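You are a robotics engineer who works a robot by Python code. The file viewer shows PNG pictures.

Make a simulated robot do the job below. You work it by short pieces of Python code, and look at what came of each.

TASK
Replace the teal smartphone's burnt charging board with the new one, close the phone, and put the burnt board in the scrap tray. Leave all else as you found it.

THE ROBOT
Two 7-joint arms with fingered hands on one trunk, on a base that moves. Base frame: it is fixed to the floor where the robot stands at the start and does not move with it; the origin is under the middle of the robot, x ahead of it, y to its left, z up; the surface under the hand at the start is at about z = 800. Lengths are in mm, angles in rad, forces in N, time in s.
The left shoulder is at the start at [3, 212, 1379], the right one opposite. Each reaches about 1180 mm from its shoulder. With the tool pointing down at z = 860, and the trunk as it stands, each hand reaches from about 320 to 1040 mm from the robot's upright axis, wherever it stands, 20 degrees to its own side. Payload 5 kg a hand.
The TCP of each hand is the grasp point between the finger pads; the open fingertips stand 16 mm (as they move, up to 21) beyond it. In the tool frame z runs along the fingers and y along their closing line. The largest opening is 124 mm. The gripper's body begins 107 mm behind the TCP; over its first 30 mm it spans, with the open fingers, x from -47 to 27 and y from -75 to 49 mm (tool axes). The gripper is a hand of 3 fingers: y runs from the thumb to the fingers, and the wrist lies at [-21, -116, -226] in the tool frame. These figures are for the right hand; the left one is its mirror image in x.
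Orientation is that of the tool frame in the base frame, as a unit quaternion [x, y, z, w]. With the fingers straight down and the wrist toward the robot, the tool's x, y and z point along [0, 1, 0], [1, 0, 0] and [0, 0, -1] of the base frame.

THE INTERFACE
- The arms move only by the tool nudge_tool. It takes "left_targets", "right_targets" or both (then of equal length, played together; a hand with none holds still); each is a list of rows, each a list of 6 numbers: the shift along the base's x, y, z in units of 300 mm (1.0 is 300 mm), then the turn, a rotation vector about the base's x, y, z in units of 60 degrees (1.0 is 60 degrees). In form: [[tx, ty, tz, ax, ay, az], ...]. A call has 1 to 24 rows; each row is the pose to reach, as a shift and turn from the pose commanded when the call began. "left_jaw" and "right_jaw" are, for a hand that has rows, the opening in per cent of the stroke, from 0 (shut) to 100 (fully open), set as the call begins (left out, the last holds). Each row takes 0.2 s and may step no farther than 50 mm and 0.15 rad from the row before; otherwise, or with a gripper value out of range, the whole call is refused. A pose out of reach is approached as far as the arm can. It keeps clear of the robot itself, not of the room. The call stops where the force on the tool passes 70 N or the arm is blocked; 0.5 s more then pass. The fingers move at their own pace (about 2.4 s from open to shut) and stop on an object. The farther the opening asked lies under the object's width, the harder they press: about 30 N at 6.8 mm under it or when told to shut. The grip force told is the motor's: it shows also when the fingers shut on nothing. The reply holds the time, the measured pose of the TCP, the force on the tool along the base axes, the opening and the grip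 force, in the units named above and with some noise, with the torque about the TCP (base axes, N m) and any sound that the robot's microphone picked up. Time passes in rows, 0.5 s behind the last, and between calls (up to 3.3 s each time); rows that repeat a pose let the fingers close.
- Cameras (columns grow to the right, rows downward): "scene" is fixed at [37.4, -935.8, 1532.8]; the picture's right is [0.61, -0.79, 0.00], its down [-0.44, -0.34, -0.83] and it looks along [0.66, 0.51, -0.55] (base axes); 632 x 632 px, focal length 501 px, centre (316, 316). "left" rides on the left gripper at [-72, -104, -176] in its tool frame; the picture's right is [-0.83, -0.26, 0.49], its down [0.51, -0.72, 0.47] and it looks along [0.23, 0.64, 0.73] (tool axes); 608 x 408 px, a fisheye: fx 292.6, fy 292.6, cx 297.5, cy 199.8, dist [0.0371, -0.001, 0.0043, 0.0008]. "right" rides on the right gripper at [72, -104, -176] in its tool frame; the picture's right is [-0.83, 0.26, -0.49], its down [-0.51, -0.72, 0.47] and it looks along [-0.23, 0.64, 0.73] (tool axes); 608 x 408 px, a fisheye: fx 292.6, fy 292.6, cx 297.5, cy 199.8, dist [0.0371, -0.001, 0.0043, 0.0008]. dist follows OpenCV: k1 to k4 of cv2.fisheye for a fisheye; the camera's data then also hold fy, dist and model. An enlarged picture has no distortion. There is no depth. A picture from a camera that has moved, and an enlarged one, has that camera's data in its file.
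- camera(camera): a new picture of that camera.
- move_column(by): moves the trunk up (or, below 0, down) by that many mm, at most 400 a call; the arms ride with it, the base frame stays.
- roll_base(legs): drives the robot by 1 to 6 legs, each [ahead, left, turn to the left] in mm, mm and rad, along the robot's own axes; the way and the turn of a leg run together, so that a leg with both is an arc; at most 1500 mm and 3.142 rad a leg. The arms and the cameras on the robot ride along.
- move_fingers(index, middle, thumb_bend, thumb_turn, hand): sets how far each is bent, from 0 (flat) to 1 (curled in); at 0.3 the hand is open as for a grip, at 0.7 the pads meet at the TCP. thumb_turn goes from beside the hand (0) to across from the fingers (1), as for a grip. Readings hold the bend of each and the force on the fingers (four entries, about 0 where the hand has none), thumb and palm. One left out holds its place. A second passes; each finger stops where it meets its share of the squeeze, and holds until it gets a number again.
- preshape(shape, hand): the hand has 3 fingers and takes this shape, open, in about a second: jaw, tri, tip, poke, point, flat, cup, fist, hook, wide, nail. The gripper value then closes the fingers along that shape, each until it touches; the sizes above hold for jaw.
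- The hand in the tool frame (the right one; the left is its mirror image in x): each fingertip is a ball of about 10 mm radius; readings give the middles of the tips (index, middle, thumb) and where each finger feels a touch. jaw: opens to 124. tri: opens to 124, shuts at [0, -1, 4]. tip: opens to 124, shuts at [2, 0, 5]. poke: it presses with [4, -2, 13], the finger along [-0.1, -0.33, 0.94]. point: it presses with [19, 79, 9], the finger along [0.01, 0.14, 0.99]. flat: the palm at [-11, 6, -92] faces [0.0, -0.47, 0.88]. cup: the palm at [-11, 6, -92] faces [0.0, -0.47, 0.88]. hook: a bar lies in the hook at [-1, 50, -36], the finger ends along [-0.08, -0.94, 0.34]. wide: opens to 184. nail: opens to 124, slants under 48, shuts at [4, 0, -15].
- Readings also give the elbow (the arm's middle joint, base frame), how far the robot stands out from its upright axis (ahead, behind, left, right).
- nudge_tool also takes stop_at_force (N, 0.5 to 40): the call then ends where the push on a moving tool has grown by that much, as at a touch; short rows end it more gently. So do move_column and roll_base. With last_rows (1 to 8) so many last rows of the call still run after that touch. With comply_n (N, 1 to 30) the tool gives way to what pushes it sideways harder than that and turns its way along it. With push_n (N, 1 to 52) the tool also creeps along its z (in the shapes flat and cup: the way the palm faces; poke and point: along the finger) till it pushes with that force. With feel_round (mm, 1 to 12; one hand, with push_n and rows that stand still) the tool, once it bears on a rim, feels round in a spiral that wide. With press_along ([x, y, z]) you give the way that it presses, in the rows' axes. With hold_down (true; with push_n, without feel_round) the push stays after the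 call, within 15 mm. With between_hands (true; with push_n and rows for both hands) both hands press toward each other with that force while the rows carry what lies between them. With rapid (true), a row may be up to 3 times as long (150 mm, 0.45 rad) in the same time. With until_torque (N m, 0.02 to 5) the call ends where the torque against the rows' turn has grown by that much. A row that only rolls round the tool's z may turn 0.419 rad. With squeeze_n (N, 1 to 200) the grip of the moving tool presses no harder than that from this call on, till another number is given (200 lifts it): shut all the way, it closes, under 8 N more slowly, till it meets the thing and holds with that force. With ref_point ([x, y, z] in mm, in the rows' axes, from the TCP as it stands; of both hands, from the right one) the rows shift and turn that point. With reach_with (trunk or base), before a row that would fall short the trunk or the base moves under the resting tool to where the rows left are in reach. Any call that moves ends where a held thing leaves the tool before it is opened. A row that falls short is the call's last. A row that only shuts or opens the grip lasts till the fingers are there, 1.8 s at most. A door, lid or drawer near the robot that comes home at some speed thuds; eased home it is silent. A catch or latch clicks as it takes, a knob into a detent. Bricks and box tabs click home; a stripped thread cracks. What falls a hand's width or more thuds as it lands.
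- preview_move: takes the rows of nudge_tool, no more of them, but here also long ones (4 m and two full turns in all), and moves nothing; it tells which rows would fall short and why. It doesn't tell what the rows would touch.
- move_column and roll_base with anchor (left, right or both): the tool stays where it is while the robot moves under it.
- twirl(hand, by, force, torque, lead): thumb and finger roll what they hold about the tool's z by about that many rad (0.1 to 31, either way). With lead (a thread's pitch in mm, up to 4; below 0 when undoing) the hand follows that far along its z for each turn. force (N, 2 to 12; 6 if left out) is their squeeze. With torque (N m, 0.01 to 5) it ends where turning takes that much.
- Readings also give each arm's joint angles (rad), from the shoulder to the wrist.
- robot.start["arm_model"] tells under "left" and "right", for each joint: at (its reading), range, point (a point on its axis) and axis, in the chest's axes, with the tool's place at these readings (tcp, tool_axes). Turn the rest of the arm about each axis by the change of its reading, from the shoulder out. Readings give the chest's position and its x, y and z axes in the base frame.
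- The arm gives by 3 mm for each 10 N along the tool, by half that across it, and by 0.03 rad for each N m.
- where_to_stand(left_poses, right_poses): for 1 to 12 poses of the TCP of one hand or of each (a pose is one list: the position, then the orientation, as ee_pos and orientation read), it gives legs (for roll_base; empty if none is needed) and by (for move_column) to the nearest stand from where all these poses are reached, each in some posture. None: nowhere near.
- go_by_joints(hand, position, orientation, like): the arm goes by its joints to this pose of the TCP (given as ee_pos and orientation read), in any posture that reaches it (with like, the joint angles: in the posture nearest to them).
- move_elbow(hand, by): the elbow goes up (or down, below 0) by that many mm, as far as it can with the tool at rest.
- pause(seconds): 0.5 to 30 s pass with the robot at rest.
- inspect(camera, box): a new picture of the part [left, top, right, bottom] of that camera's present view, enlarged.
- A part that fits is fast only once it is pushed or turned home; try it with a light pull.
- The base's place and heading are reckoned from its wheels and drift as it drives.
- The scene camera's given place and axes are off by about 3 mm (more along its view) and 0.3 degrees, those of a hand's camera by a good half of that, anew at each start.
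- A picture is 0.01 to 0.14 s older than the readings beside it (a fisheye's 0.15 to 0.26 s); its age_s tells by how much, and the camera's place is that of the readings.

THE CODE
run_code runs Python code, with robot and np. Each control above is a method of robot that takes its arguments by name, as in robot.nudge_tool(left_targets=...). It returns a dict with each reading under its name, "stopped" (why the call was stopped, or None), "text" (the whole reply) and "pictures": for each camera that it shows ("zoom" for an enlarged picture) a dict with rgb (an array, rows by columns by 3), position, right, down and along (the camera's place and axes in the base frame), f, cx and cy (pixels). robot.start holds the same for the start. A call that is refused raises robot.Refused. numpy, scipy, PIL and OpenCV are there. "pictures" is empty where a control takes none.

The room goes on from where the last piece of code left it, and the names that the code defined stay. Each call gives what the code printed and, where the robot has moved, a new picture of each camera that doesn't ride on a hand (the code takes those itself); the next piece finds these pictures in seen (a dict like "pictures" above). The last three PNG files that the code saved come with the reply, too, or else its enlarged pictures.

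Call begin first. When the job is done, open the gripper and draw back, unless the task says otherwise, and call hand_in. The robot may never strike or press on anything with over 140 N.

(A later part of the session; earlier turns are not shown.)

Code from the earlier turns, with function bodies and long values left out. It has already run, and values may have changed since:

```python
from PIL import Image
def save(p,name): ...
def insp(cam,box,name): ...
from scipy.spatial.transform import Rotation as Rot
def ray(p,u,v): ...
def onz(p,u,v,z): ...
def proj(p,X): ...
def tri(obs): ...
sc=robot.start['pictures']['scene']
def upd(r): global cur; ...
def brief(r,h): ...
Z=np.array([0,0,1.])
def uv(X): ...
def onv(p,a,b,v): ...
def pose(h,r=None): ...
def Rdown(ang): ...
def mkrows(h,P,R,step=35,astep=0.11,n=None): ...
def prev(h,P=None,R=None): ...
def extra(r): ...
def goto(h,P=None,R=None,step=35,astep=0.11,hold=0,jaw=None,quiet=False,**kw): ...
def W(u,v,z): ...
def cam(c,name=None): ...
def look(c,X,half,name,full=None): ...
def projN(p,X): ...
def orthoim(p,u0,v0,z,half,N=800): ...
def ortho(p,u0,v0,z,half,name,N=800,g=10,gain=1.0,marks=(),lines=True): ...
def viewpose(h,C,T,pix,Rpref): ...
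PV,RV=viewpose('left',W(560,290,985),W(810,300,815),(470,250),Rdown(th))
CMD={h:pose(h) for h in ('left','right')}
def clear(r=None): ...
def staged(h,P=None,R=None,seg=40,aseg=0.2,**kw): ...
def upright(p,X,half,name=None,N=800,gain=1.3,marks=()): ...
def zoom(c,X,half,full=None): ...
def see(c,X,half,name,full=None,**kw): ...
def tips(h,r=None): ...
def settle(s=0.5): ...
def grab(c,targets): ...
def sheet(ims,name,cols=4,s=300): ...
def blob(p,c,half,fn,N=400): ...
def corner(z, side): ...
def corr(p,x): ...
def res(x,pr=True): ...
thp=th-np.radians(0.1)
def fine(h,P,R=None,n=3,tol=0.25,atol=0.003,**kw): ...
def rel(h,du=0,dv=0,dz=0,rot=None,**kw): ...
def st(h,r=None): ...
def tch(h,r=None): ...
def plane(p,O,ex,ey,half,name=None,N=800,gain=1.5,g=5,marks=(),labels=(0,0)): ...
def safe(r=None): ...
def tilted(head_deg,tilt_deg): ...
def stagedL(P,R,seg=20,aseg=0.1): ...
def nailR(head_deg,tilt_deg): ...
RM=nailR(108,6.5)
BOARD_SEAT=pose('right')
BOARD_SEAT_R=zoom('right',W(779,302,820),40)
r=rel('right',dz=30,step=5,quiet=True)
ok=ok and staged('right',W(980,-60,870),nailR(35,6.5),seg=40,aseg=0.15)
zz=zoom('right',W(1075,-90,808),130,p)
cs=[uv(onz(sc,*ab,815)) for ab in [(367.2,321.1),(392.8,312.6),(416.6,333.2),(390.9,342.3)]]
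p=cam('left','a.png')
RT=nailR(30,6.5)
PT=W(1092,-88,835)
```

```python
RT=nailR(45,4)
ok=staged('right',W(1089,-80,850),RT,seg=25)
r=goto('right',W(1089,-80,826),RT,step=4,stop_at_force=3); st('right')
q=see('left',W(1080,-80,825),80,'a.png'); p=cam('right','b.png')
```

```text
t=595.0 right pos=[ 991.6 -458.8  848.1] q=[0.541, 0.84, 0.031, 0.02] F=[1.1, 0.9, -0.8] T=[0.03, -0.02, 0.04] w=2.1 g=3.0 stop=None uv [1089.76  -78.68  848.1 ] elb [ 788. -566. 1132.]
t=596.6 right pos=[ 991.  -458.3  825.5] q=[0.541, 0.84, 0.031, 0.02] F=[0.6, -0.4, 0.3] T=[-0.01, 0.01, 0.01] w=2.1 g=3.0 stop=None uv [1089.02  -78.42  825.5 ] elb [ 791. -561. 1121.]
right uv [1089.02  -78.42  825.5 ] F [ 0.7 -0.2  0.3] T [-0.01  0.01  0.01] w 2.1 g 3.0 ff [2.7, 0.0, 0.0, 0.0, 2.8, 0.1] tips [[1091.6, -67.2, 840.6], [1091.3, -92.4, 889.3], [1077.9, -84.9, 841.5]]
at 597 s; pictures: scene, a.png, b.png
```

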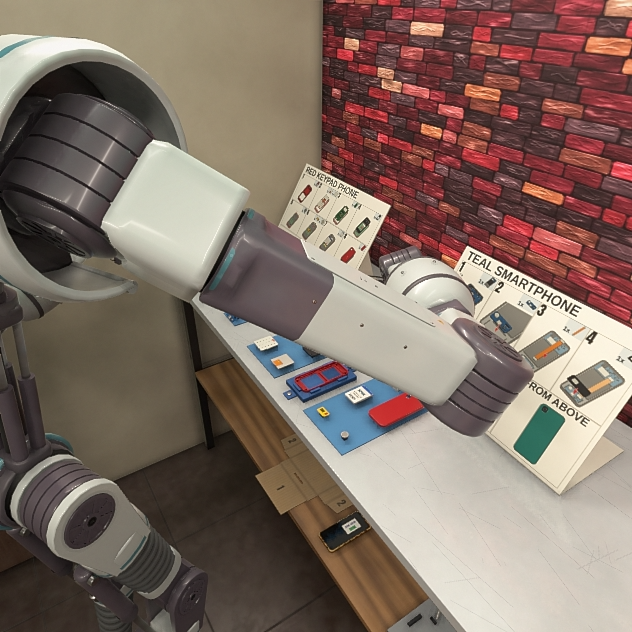

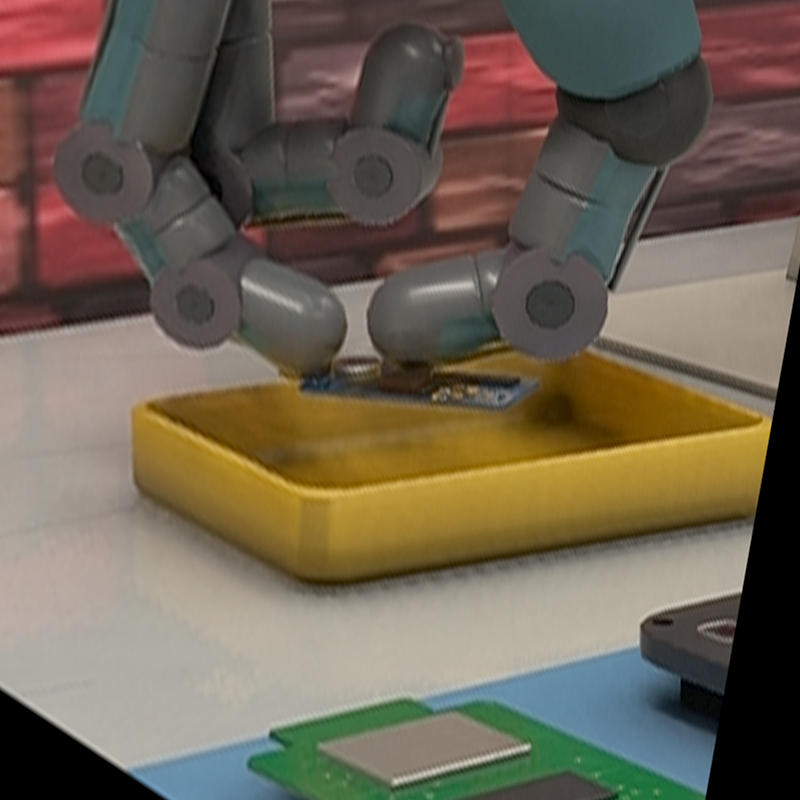

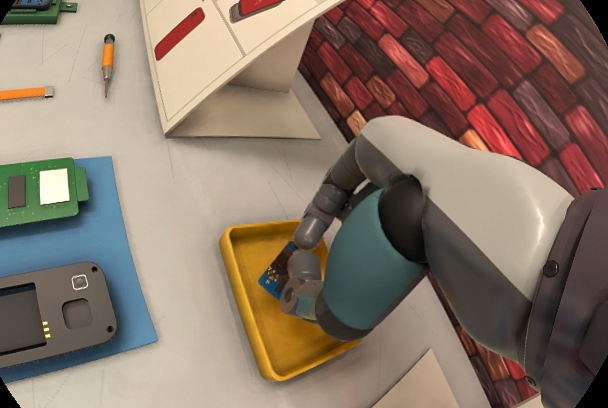

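```python
r=rel('right',du=-3,dv=-6,step=3,quiet=True)
r=rel('right',dz=-30,step=1.5,stop_at_force=1.2); st('right'); tch('right')
q=see('left',W(1080,-80,815),80,'a.png')
```

```text
t=601.7 right pos=[ 986.7 -463.2  801.9] q=[0.541, 0.84, 0.032, 0.021] F=[0.1, -0.4, 0.4] T=[0.01, 0.0, -0.01] w=2.1 g=3.7 stop=stopped in row 18 (right hand): the force on the tool changed by as much as was asked; the commanded pose now lies on the row's line, as far along as the tool got uv [1086.73  -84.52  801.9 ] elb [ 783. -561. 1114.]
   >> stopped in row 18 (right hand): the force on the tool changed by as much as was asked; the commanded pose now lies on the row's line, as far along as the tool got
right uv [1086.73  -84.52  801.9 ] F [ 0.2 -0.3  0.4] T [ 0.01  0.   -0.01] w 2.1 g 3.7 ff [2.8, 0.0, 0.0, 0.1, 2.7, 0.1] tips [[1089.3, -73.3, 817.0], [1088.9, -98.6, 865.6], [1075.6, -91.0, 817.9]]
  touch [[1086.8, -79.7, 807.7], None, [1080.6, -86.8, 807.7]] meanF None
at 602 s; pictures: scene, a.png
```

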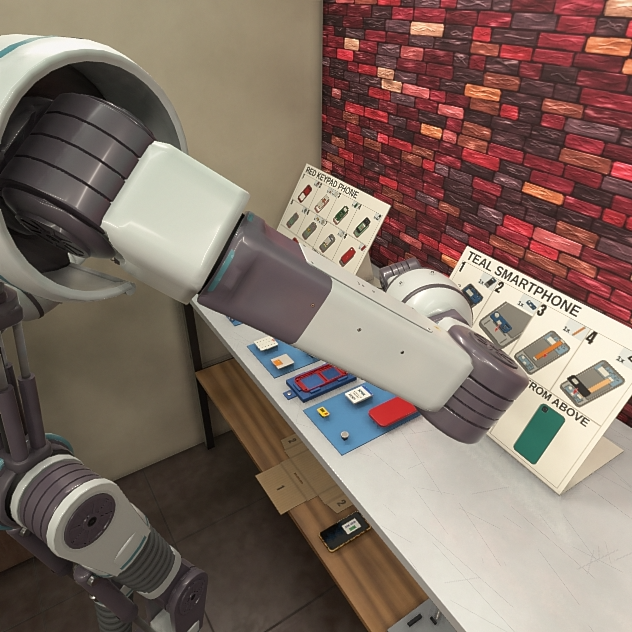

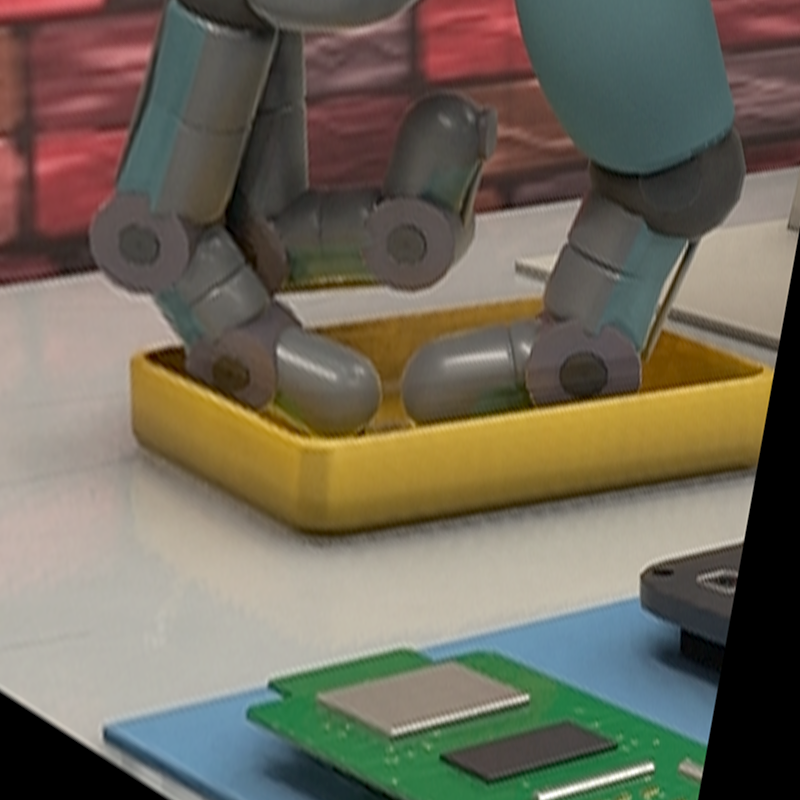

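```python
r=goto('right',jaw=6,hold=4,quiet=True); st('right')
r=rel('right',dz=50,step=5,quiet=True)
ok=staged('right',W(1060,-85,875),seg=30); settle()
p=cam('right','a.png')
ok=ok and staged('right',W(900,90,880),nailR(60,0),seg=40,aseg=0.15)
ok=ok and staged('right',W(870,130,860),nailR(15,0),seg=40,aseg=0.15); settle()
zb=zoom('right',W(768,178,806),40); qR=upright(zb,W(768,178,806),35,'b.png',gain=1.5); qL=see('left',W(768,178,806),35,'c.png',gain=1.5)
print(uv(zb['position']))
```

```text
right uv [1086.34  -84.89  801.9 ] F [-0.1 -0.1 -0.1] T [-0.02  0.02  0.  ] w 6.4 g 0.0 ff [0.0, 0.0, 0.0, 0.0, 0.1, 0.0] tips [[1090.9, -71.2, 817.6], [1087.6, -99.6, 858.0], [1074.4, -94.2, 816.4]]
t=608.0 right pos=[ 960.8 -454.7  874.1] q=[0.542, 0.839, 0.031, 0.021] F=[-0.8, 0.0, 0.1] T=[0.03, -0.03, -0.04] w=6.4 g=0.1 stop=None uv [1059.5   -85.73  874.1 ] elb [ 783. -589. 1136.]
t=613.4 right pos=[ 873.5 -233.7  879.8] q=[0.429, 0.903, -0.003, -0.002] F=[-0.3, -0.5, -0.3] T=[-0.02, -0.01, -0.01] w=6.4 g=0.1 stop=None uv [899.72  90.15 879.8 ] elb [ 804. -460. 1084.]
t=618.4 right pos=[ 860.2 -185.9  858.4] q=[0.743, 0.669, -0.003, -0.001] F=[0.5, 0.2, -0.6] T=[0.03, -0.02, -0.02] w=6.4 g=0.1 stop=None uv [870.38 130.16 858.4 ] elb [ 739. -356. 1011.]
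[ 751.19  174.28 1035.7 ]
at 619 s; pictures: scene, a.png, b.png, c.png
```

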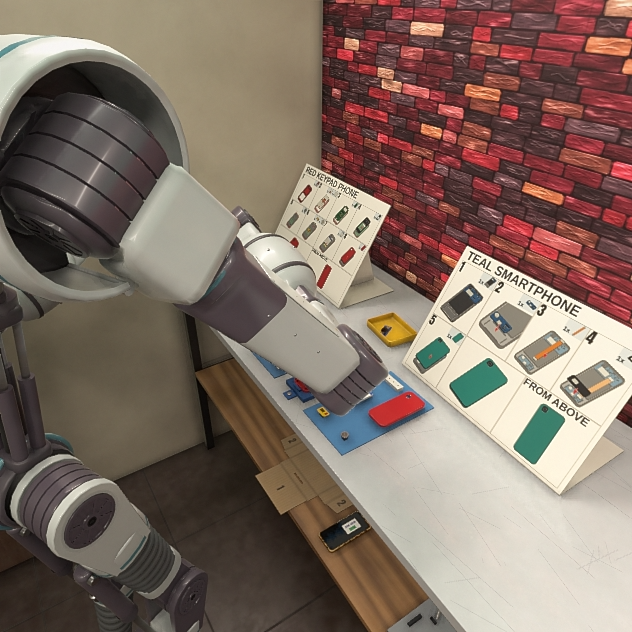

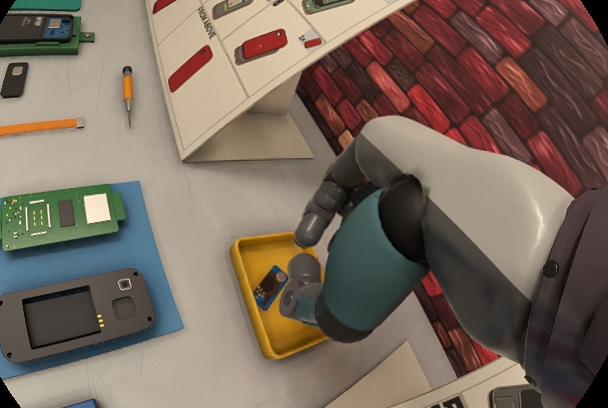

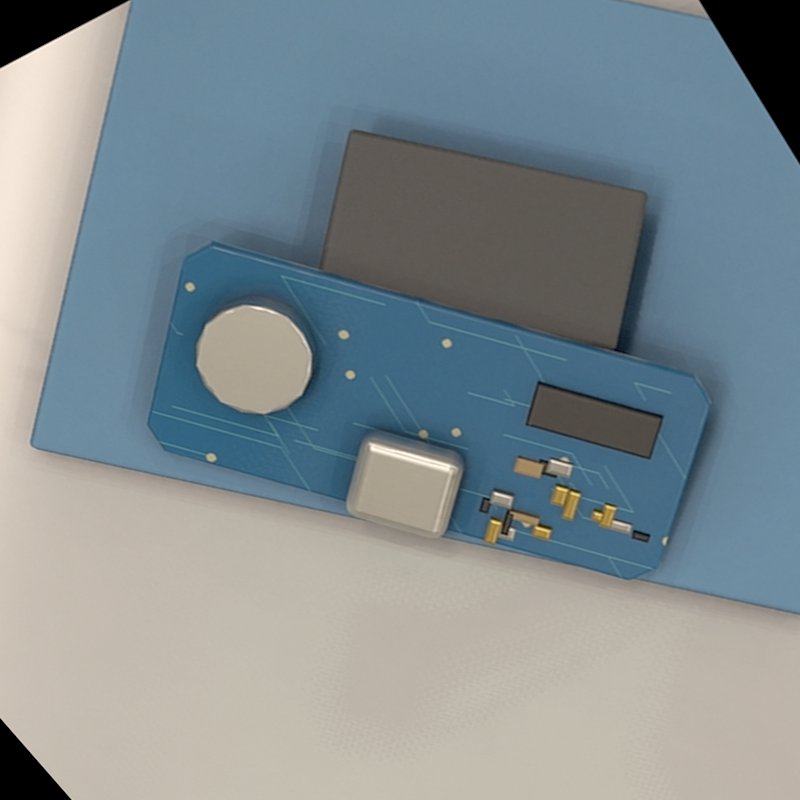

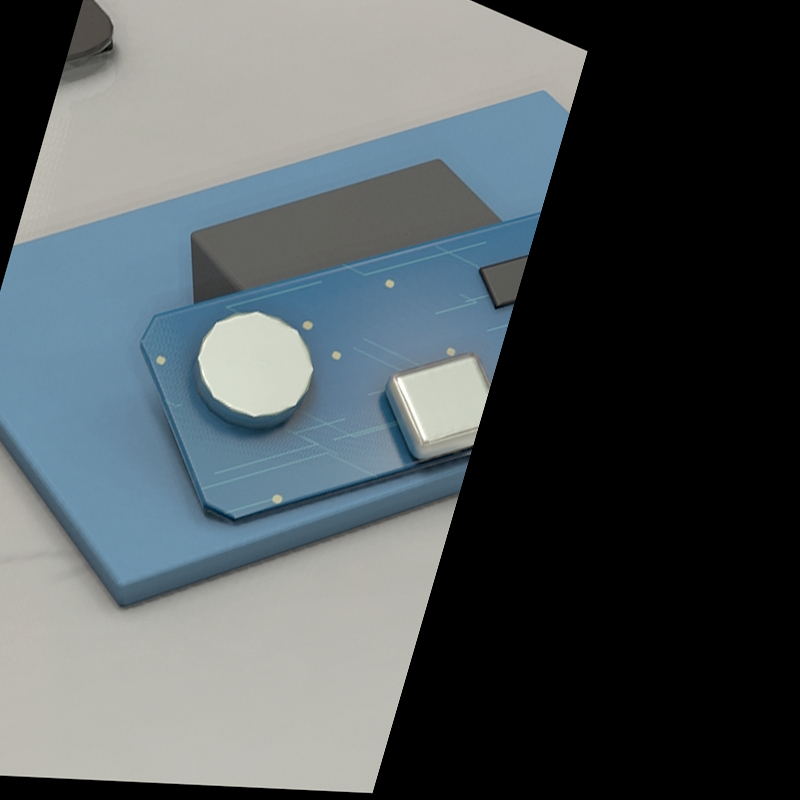

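```python
D={'A':((190,287),(161,360)),'B':((211,457),(277,499)),'C':((446,343),(389,284)),'D':((343,335),(307,325)),'E':((350,375),(336,355)),'F':((456,432),(451,352))}
PTS={}
for k,(a,b) in D.items():
    X,e=tri([(qR,*a),(qL,*b)]); PTS[k]=X; print(k,uv(X),round(e[0],2))
M,e=tri([(qR,254,357),(qL,255,363)]); print('motor',uv(M),e)
A=np.array(list(PTS.values())); c=A.mean(0); n=np.linalg.svd(A-c)[2][2]; n*=np.sign(n[2]); print('normal',uv(n).round(3),np.degrees(np.arccos(n[2])),'motor h',(M-c)@n)
def onplane(p,a,b,c,n):
    o,d=ray(p,a,b); return o+d*((c-o)@n)/(d@n)
E1=onplane(qR,213,243,c,n); E2=onplane(qR,697,376,c,n); print(uv(E1),uv(E2))
bv=(E1-E2)/np.linalg.norm(E1-E2); print('long axis',uv(bv).round(3))
# board-frame model of the pads (x: to the far edge, y: toward the motor), origin under the motor
bu=np.cross(bv,n); O=M-n*((M-c)@n)
MODEL={k:np.array([(X-O)@bu,(X-O)@bv,(X-O)@n]) for k,X in PTS.items()}; print(MODEL)
```

```text
A [773.18 197.74 813.76] 0.45
B [759.78 193.44 806.56] 0.51
C [773.25 175.64 814.32] 0.6
D [772.08 184.28 813.58] 0.57
E [769.02 183.04 811.94] 0.58
F [766.32 173.18 810.63] 0.62
motor [768.51 191.1  814.23] [0.4585413939152666, 0.4585413939154914]
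normal [-0.48  0.02  0.88] 28.688025798977645 motor h 2.4786361630959193
[776.81 196.07 815.82] [774.65 153.96 815.67]
long axis [0.05 1.   0.  ]
{'A': array([ 3.56,  6.87, -0.03]), 'B': array([-11.44,   1.87,  -0.01]), 'C': array([  4.91, -15.19,  -0.05]), 'D': array([ 3.13, -6.62,  0.05]), 'E': array([-0.28, -8.03,  0.05]), 'F': array([ -2.81, -18.02,  -0.01])}
at 619 s; pictures: none, as the robot has not moved
```

```python
Up=np.array([np.cos(thp),np.sin(thp),0]); Vp=np.cross(Z,Up)
RB=Rot.from_matrix(np.c_[bu,bv,n]@np.c_[Up,Vp,Z].T)
RG=RB*RM
m_tool=RM.inv().apply(W(780.35,311.8,818.7)-BOARD_SEAT[0]); print('motor top in tool',m_tool)
PG=M-RG.apply(m_tool); print(uv(PG))
for nm,t in dict(wrist=[-21,-116,-226],cam=[72,-104,-176],idxk=[14,38,-6],idxp=[14,58,-30]).items(): print(nm,uv(PG+RG.apply(t)))
prev('right',PG+n*12,RG)
ok=stagedL(PV+W(0,-55,0),RV)
ok=ok and staged('right',PG+n*50+W(20,0,0),RG,seg=30,aseg=0.15)
r=goto('right',jaw=9,hold=3,quiet=True)
ok=ok and staged('right',PG+n*10,RG,seg=15); settle(); st('right')
qL=see('left',M,28,'a.png',gain=1.5); qR=see('right',M,32,'b.png',gain=1.5)
```

```text
motor top in tool [ 4.79  0.12 -6.33]
[775.47 192.8  810.81]
wrist [ 723.16   67.09 1026.29]
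cam [663.48  58.44 938.8 ]
idxk [750.43 225.08 808.03]
idxp [734.11 242.18 828.45]
every row is in reach
right fingertips at the last pose, as now bent (base frame): [[777.0, -76.0, 830.0], [772.0, -93.0, 877.0], [778.0, -104.0, 835.0]]
t=622.2 left pos=[809.   66.8 922.4] q=[0.72, 0.602, 0.251, 0.235] F=[-1.1, 0.3, 0.0] T=[-0.01, 0.03, -0.02] w=118.9 g=0.0 stop=None uv [733.16 348.45 922.4 ] elb [120. 111. 925.]
t=632.8 right pos=[790.4 -92.6 853.7] q=[0.038, 0.97, -0.032, 0.237] F=[-0.2, 0.2, 0.2] T=[0.0, 0.0, 0.04] w=6.4 g=0.0 stop=None uv [772.11 192.76 853.7 ] elb [ 837. -355. 1122.]
t=635.9 right pos=[789.  -92.3 820.2] q=[0.039, 0.97, -0.032, 0.237] F=[0.7, -0.4, -0.1] T=[0.0, 0.01, 0.0] w=10.8 g=0.1 stop=None uv [770.69 192.55 820.2 ] elb [ 826. -356. 1104.]
right uv [770.26 192.28 819.7 ] F [-0.3  0.1  0.1] T [-0.04 -0.04  0.  ] w 10.8 g 0.0 ff [0.0, 0.0, 0.0, 0.1, 0.0, 0.0] tips [[754.9, 205.1, 829.8], [755.4, 185.3, 875.4], [765.7, 174.4, 833.4]]
at 636 s; pictures: scene, a.png, b.png
```

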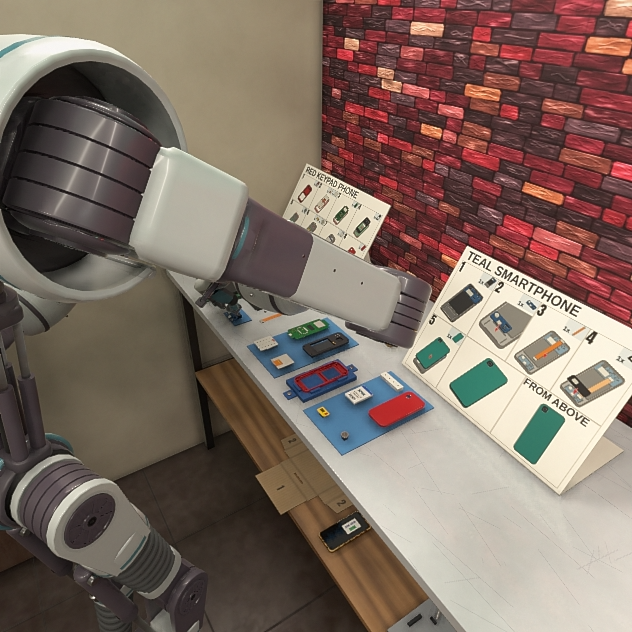

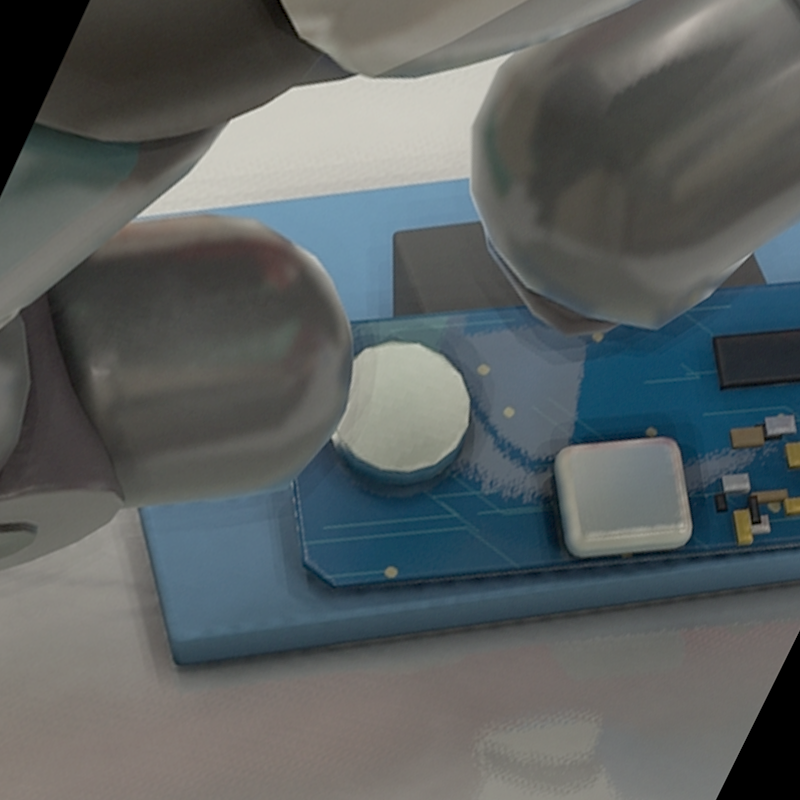

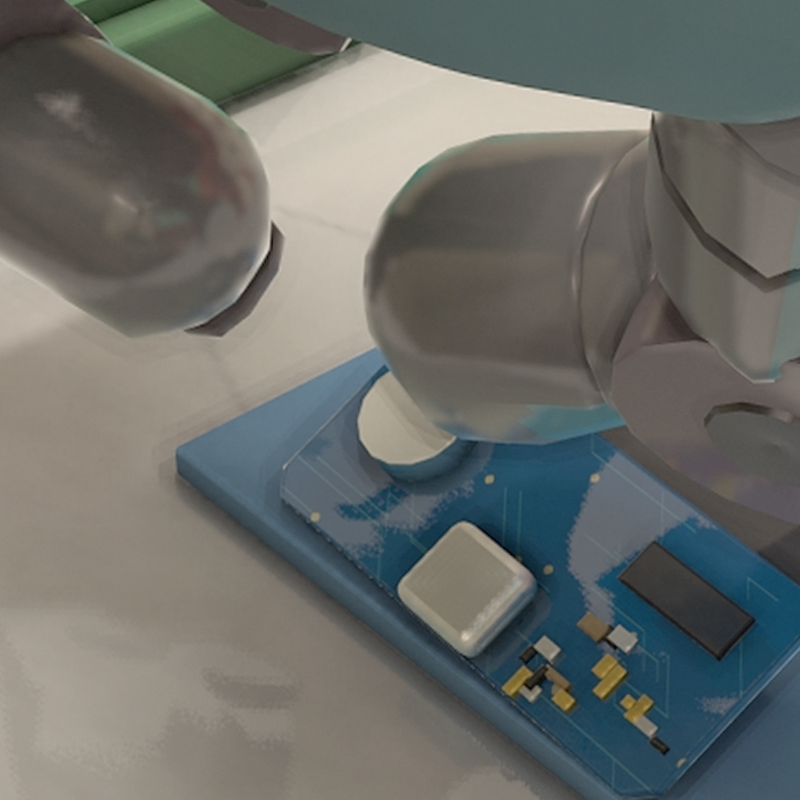

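```python
def transplant(p,ref):
    q=dict(p)
    for k in ('position','right','down','along'): q[k]=np.array(ref[k],float)
    return q
def camR(p):
    M_=np.c_[p['right'],p['down'],p['along']]; u_,_,vt=np.linalg.svd(M_); return u_@vt
zc=zoom('right',M-bv*12-bu*2,40)
i1=plane(BOARD_SEAT_R,W(778,298,817.3),-Vp,Up,30,N=750,g=10)
i2=plane(zc,O-bv*15-bu*2.3,-bv,bu,30,N=750,g=10)
Image.fromarray(np.hstack([i1,i2])).save('a.png')
```

```text
at 636 s; pictures: a.png
```

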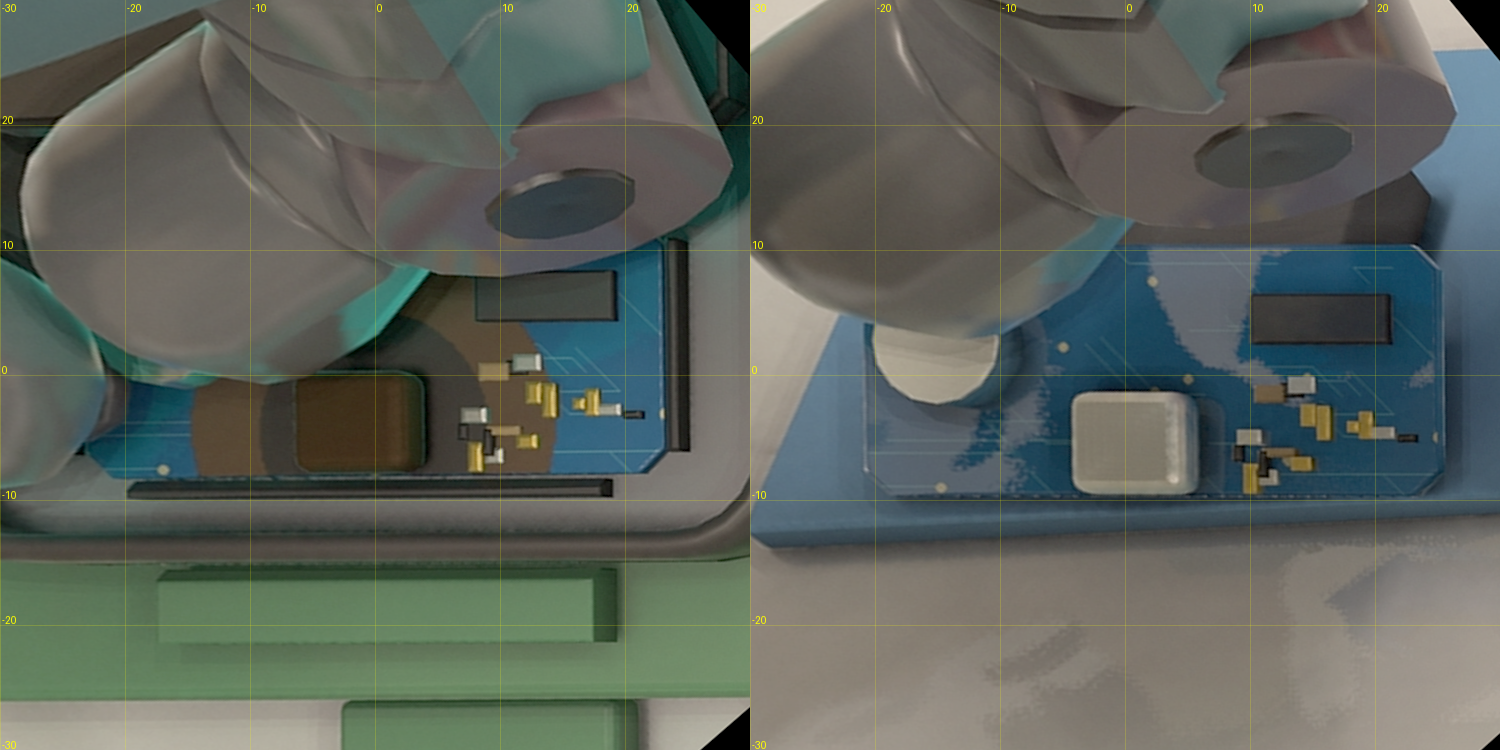

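```python
D={'B':((391,572),(315,517)),'E':((508,412),(489,479)),'C':((598,337),(595,478)),'F':((651,432),(548,569))}
offs=[]
for k,(a,b) in D.items():
    X,e=tri([(qL,*a),(qR,*b)]); offs.append(X-PTS[k]); print(k,uv(X),round(e[0],2),uv(X-PTS[k]))
off=np.mean(offs,0)
PG2=PTS['B']+off-(-14.3*bu+1.1*bv+4.9*n); print(uv(PG2),uv(PG), 'now',(pose('right')[0]-PG2)@np.c_[bu,bv,n])
r=goto('right',CMD['right'][0]+(PG2+n*4-pose('right')[0]),step=1.5,hold=1,quiet=True); settle()
print('now',(pose('right')[0]-PG2)@np.c_[bu,bv,n]); st('right')
qL=see('left',M,28,'a.png',gain=1.5); qR=see('right',M,32,'b.png',gain=1.5)
```

```text
B [761.23 193.13 804.76] 0.07 [ 1.45 -0.31 -1.81]
E [770.77 182.8  810.07] 0.01 [ 1.75 -0.24 -1.87]
C [775.06 175.28 812.52] 0.05 [ 1.82 -0.36 -1.8 ]
F [768.08 172.88 808.76] 0.06 [ 1.76 -0.3  -1.88]
[776.3  191.27 807.29] [775.47 192.8  810.81] now [ 0.62  0.75 13.81]
now [-1.19  1.03  3.28]
right uv [773.73 192.42 809.6 ] F [-0.3  1.3 -0.6] T [ 0.01 -0.03  0.01] w 10.8 g 0.0 ff [0.1, 0.0, 0.1, 0.0, 0.0, 0.0] tips [[758.3, 205.2, 819.7], [758.8, 185.4, 865.3], [769.2, 174.5, 823.3]]
at 639 s; pictures: scene, a.png, b.png
```

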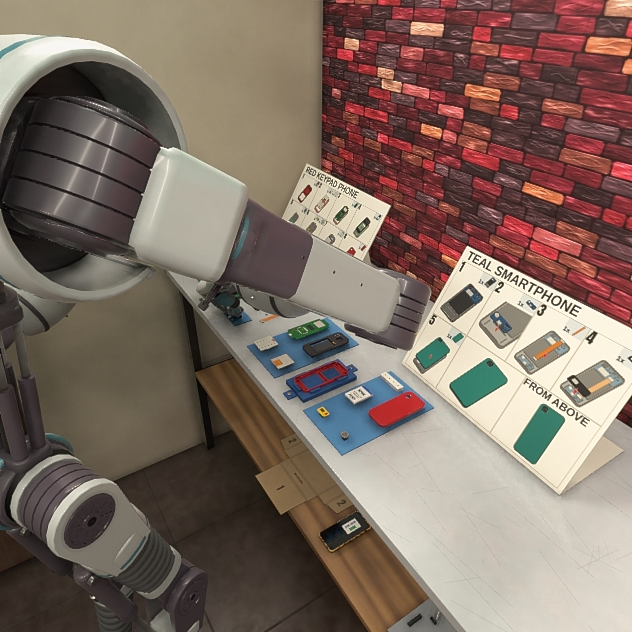

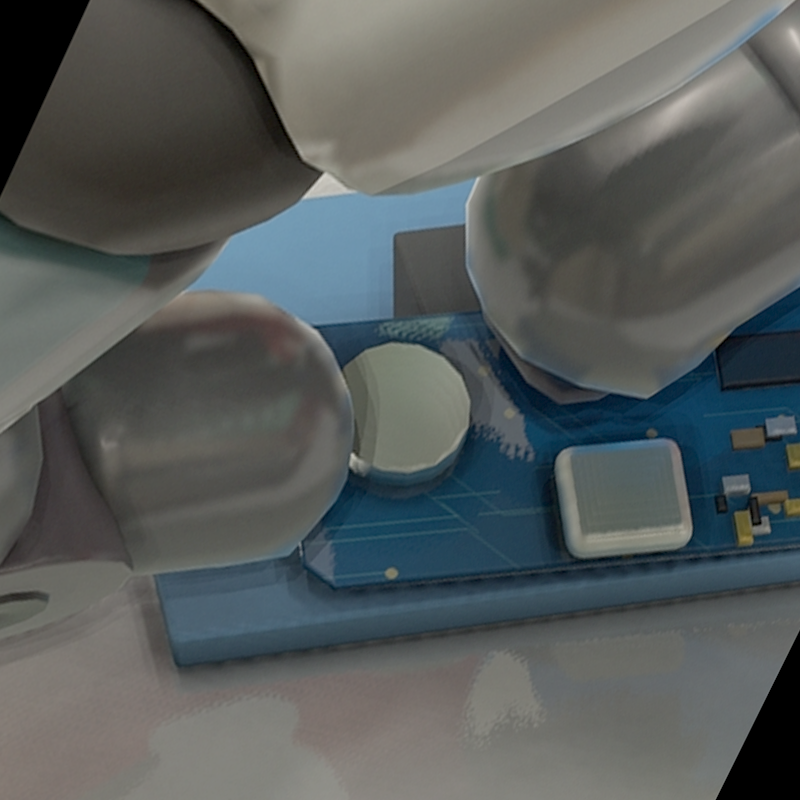

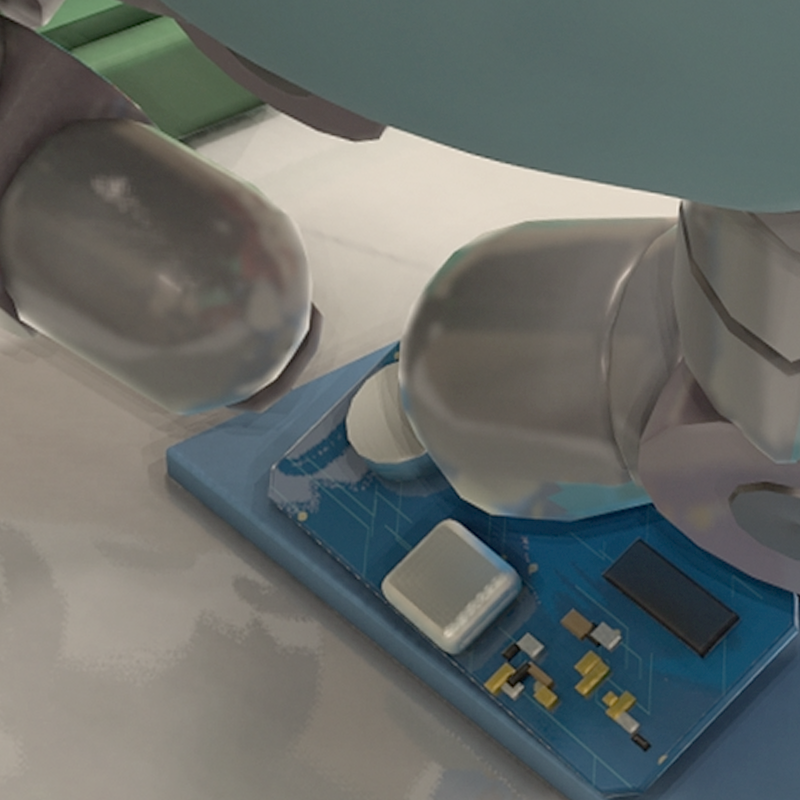

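```python
def relB(D):
    offs=[]
    for k,(a,b) in D.items():
        X,e=tri([(qL,*a),(qR,*b)]); offs.append(X-PTS[k]); print(k,uv(X),round(e[0],2))
    PG2=PTS['B']+np.mean(offs,0)-(-14.3*bu+1.1*bv+4.9*n); e=(pose('right')[0]-PG2)@np.c_[bu,bv,n]; print('hand off by',e); return PG2
PG2=relB({'B':((391,573),(302,517)),'F':((651,433),(533,568))})
r=goto('right',CMD['right'][0]+(PG2+n*0.3-pose('right')[0]),step=0.5,stop_at_force=1.2,quiet=True); settle()
print('now',(pose('right')[0]-PG2)@np.c_[bu,bv,n]); st('right'); tch('right')
qL=see('left',M,28,'a.png',gain=1.7); qR=see('right',M,32,'b.png',gain=1.7)
```

```text
B [760.18 193.28 805.4 ] 0.22
F [767.07 173.1  809.33] 0.21
hand off by [-0.49  0.9   2.21]
now [ 0.52 -0.84  0.87]
right uv [775.17 190.61 808.9 ] F [-0.1 -0.1  0. ] T [ 0.02  0.02 -0.01] w 10.8 g 0.0 ff [0.1, 0.1, 0.1, 0.1, 0.0, 0.0] tips [[759.8, 203.4, 819.0], [760.3, 183.6, 864.6], [770.6, 172.7, 822.6]]
  no touch meanF [-0.05 -0.33 -0.06]
at 640 s; pictures: scene, a.png, b.png
```

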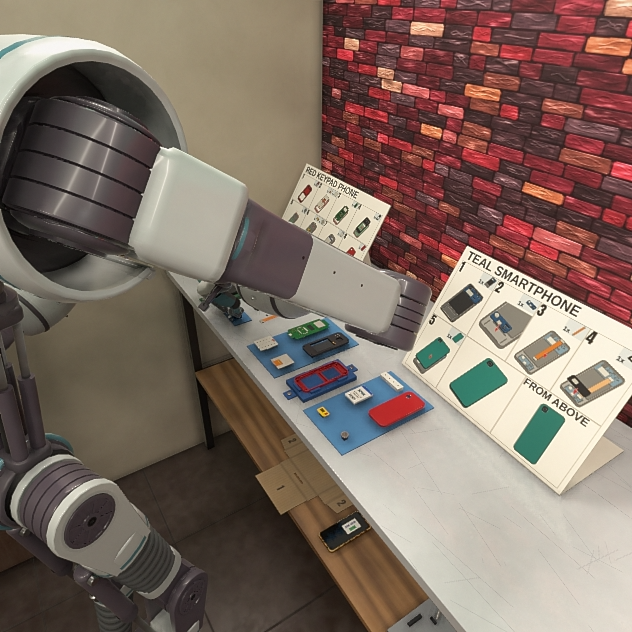

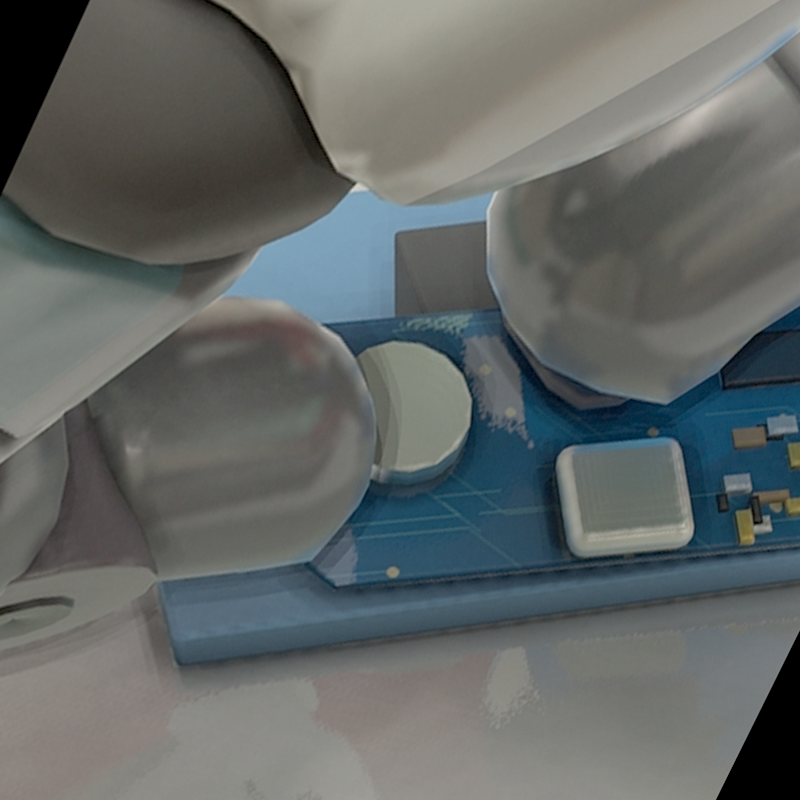

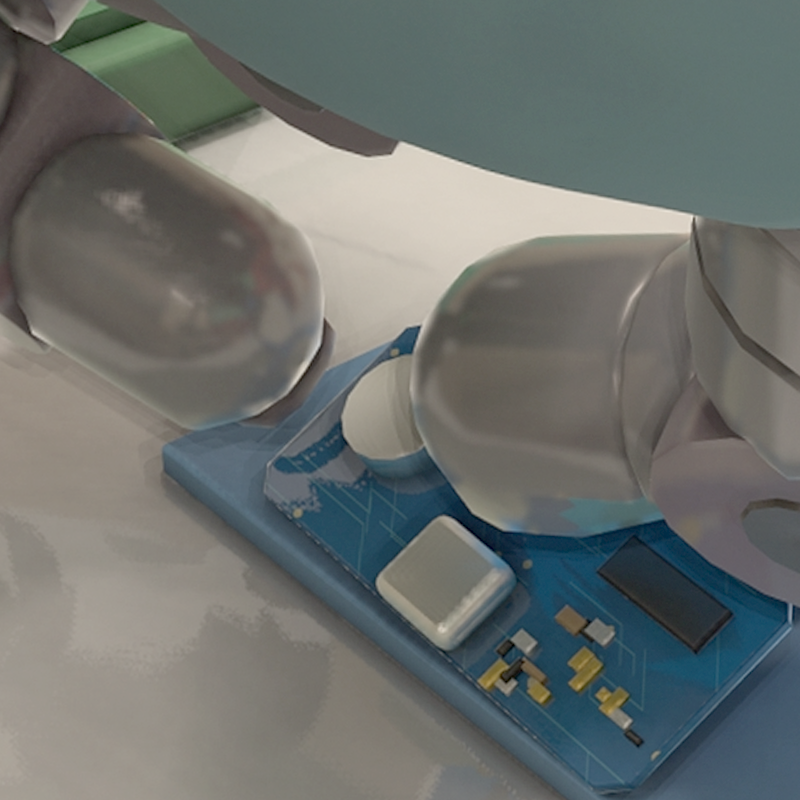

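```python
for i in range(6):
    d=-n*0.6+(bv*0.9 if i==0 else 0)
    r=goto('right',CMD['right'][0]+d,hold=1,quiet=True)
    print('now',(pose('right')[0]-PG2)@np.c_[bu,bv,n],r['right_finger forces'],r['right_wrist_force']); tch('right')
    if max(r['right_finger forces'])>0.25: break
    if ((pose('right')[0]-PG2)@n)<-1.6: break
qL=see('left',M,28,'a.png',gain=1.7); qR=see('right',M,32,'b.png',gain=1.7)
```

```text
now [ 0.68 -0.03 -0.13] [0.0, 0.0, 0.0, 0.1, 0.2, 0.0] [0.3, -0.2, 0.2]
  no touch meanF None
now [ 0.71 -0.12 -0.15] [0.0, 0.1, 0.0, 0.0, 0.4, 0.0] [-0.3, 0.4, -0.4]
  no touch meanF None
at 641 s; pictures: scene, a.png, b.png
```

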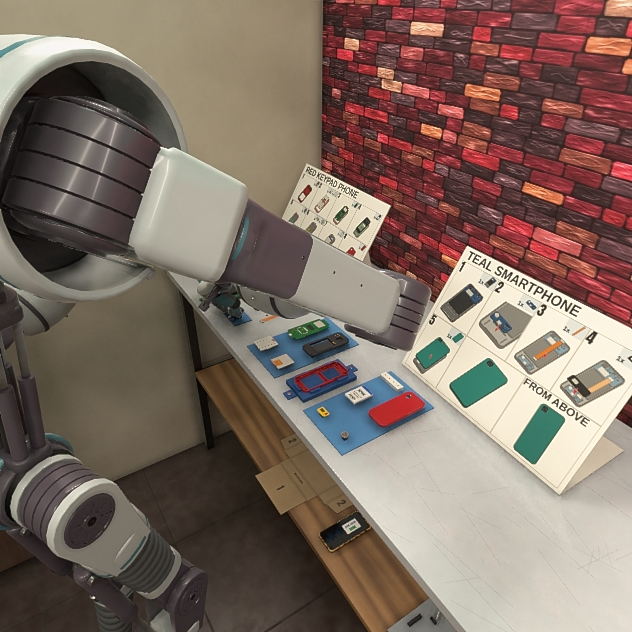

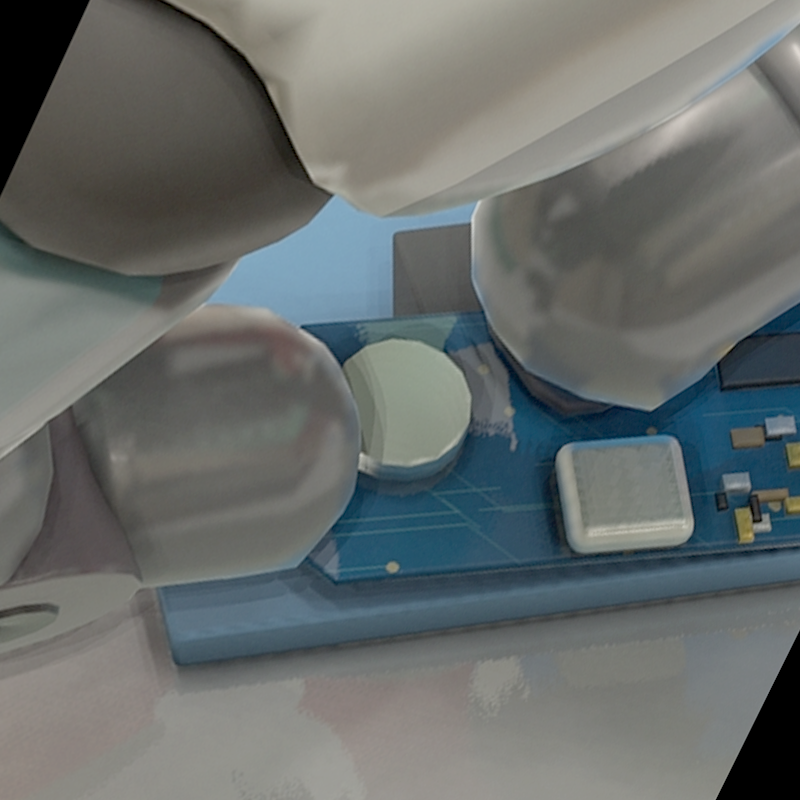

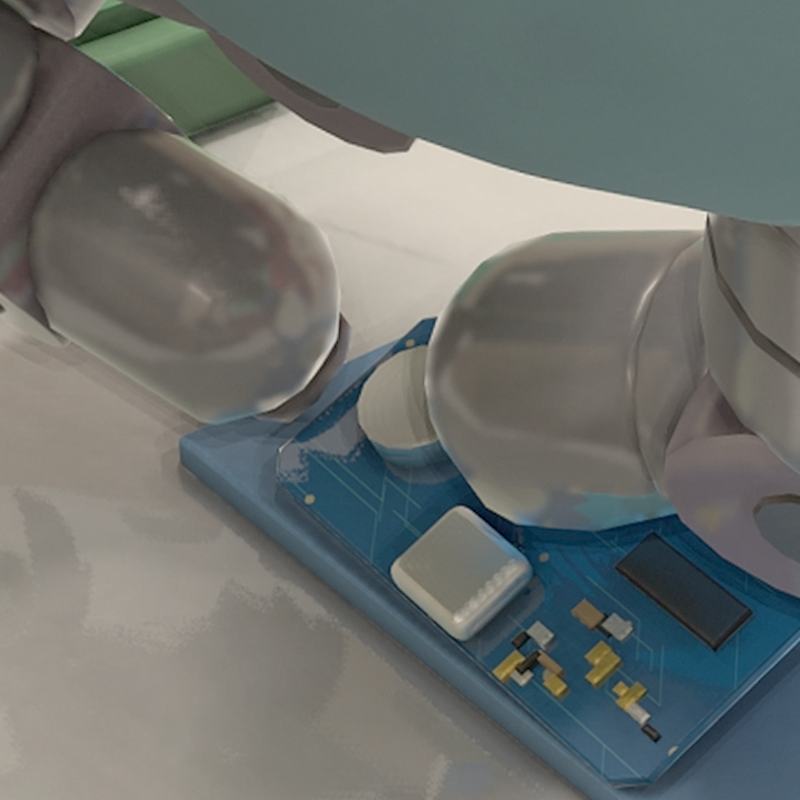

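```python
r=goto('right',jaw=0,hold=12,squeeze_n=3,quiet=True); st('right'); tch('right')
qL=see('left',M,28,'a.png',gain=1.7); qR=see('right',M,32,'b.png',gain=1.7)
```

```text
right uv [776.37 191.38 808.3 ] F [-1.2 -0.6  1.7] T [-0.02  0.   -0.02] w 2.0 g 2.9 ff [4.0, 0.1, 0.0, 0.0, 4.9, 0.1] tips [[762.2, 198.6, 818.2], [758.0, 185.0, 871.4], [769.6, 178.3, 820.9]]
  touch [[769.0, 194.2, 811.4], None, [772.3, 183.7, 811.6]] meanF [-0.97 -0.27  1.5 ]
at 644 s; pictures: scene, a.png, b.png
```

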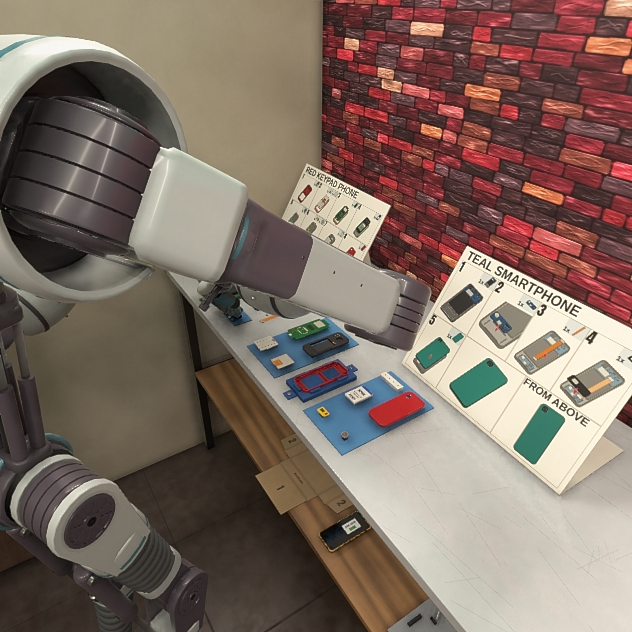

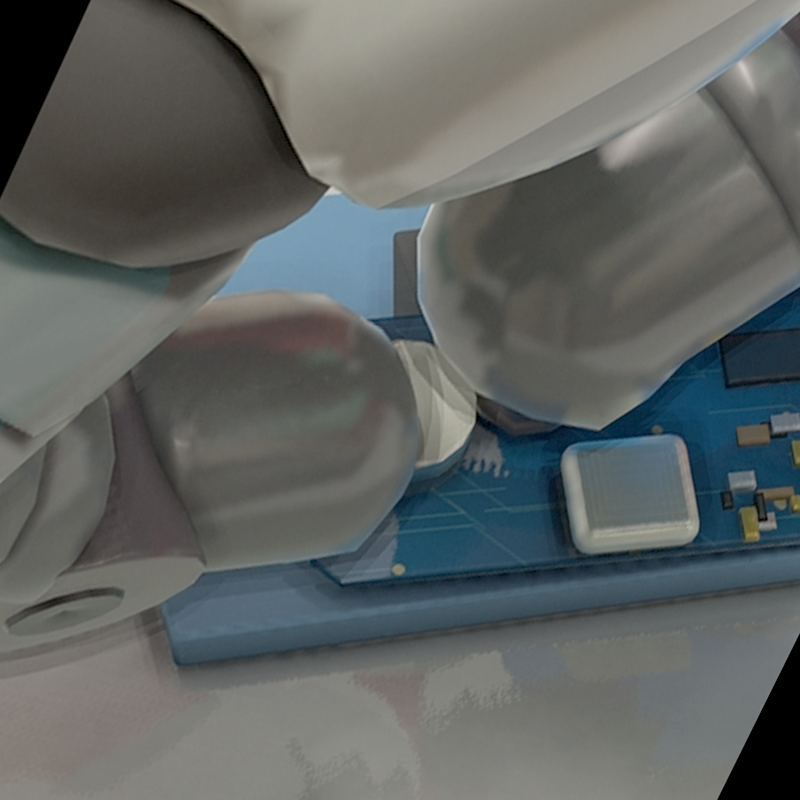

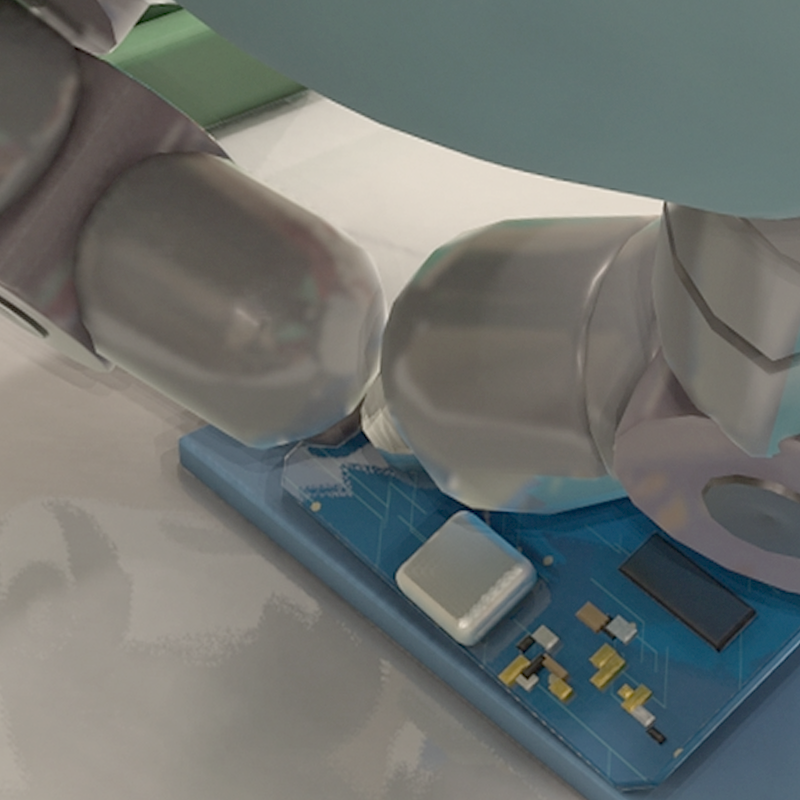

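```python
CMD['right']=pose('right')
r=goto('right',CMD['right'][0]+n*4+W(0,0,5),step=1,quiet=True); st('right'); tch('right')
if not r['stopped']:
    r=rel('right',dz=35,step=4,quiet=True)
    ok=staged('right',W(785,200,860),RM,seg=25,aseg=0.1); st('right')
    ok=ok and stagedL(PV,RV)
    ok=ok and staged('right',W(784.7,314,850),RM,seg=30)
    r=goto('right',W(784.7,314,822),RM,step=4,hold=1); settle(); st('right'); tch('right')
qL=see('left',W(779,300,820),34,'a.png',gain=1.7); qR=see('right',W(779,300,822),36,'b.png',gain=1.7)
```

```text
right uv [774.85 191.45 815.8 ] F [0.1 0.3 0.1] T [-0.03 -0.   -0.02] w 1.8 g 2.8 ff [3.4, 0.0, 0.1, 0.0, 3.3, 0.0] tips [[760.7, 198.7, 825.7], [756.5, 185.1, 878.9], [768.0, 178.4, 828.4]]
  touch [[767.4, 195.3, 818.3], None, [769.5, 185.1, 818.5]] meanF None
t=654.3 right pos=[804.9 -90.5 860.2] q=[0.021, 0.998, 0.055, 0.0] F=[-0.1, 0.7, -0.2] T=[0.0, 0.03, -0.01] w=2.5 g=3.2 stop=None uv [784.93 199.85 860.2 ] elb [ 860. -361. 1164.]
right uv [784.93 199.85 860.2 ] F [-0.3  0.6 -0.2] T [-0.01  0.03 -0.01] w 2.5 g 3.2 ff [3.2, 0.1, 0.1, 0.1, 3.1, 0.0] tips [[776.9, 206.3, 875.9], [799.9, 193.1, 924.1], [787.3, 185.7, 874.8]]
t=656.6 left pos=[827.8 118.7 923.9] q=[0.721, 0.602, 0.251, 0.236] F=[0.8, 0.4, -0.1] T=[0.0, -0.01, -0.01] w=118.9 g=0.1 stop=None uv [732.4  403.64 923.9 ] elb [119. 160. 940.]
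t=660.6 right pos=[845.5  16.  851.3] q=[0.021, 0.998, 0.054, 0.0] F=[0.2, -0.2, -0.5] T=[0.0, 0.01, -0.03] w=2.5 g=3.0 stop=None uv [785.26 313.83 851.3 ] elb [ 843. -245. 1155.]
t=662.3 right pos=[844.8  16.8 821.6] q=[0.021, 0.998, 0.054, 0.0] F=[0.4, 0.3, 0.5] T=[-0.01, 0.04, -0.03] w=2.5 g=3.1 stop=None uv [784.32 314.33 821.6 ] elb [ 832. -241. 1140.]
right uv [784.38 314.46 821.9 ] F [ 0.1 -0.5 -0.4] T [-0.01  0.02 -0.01] w 2.5 g 2.7 ff [2.8, 0.0, 0.0, 0.0, 2.6, 0.0] tips [[776.4, 320.9, 837.5], [799.1, 307.8, 886.2], [786.8, 301.0, 836.1]]
  touch [[779.0, 317.1, 828.2], None, [782.6, 307.7, 827.5]] meanF [ 0.04 -0.33 -0.38]
at 663 s; pictures: scene, a.png, b.png
```

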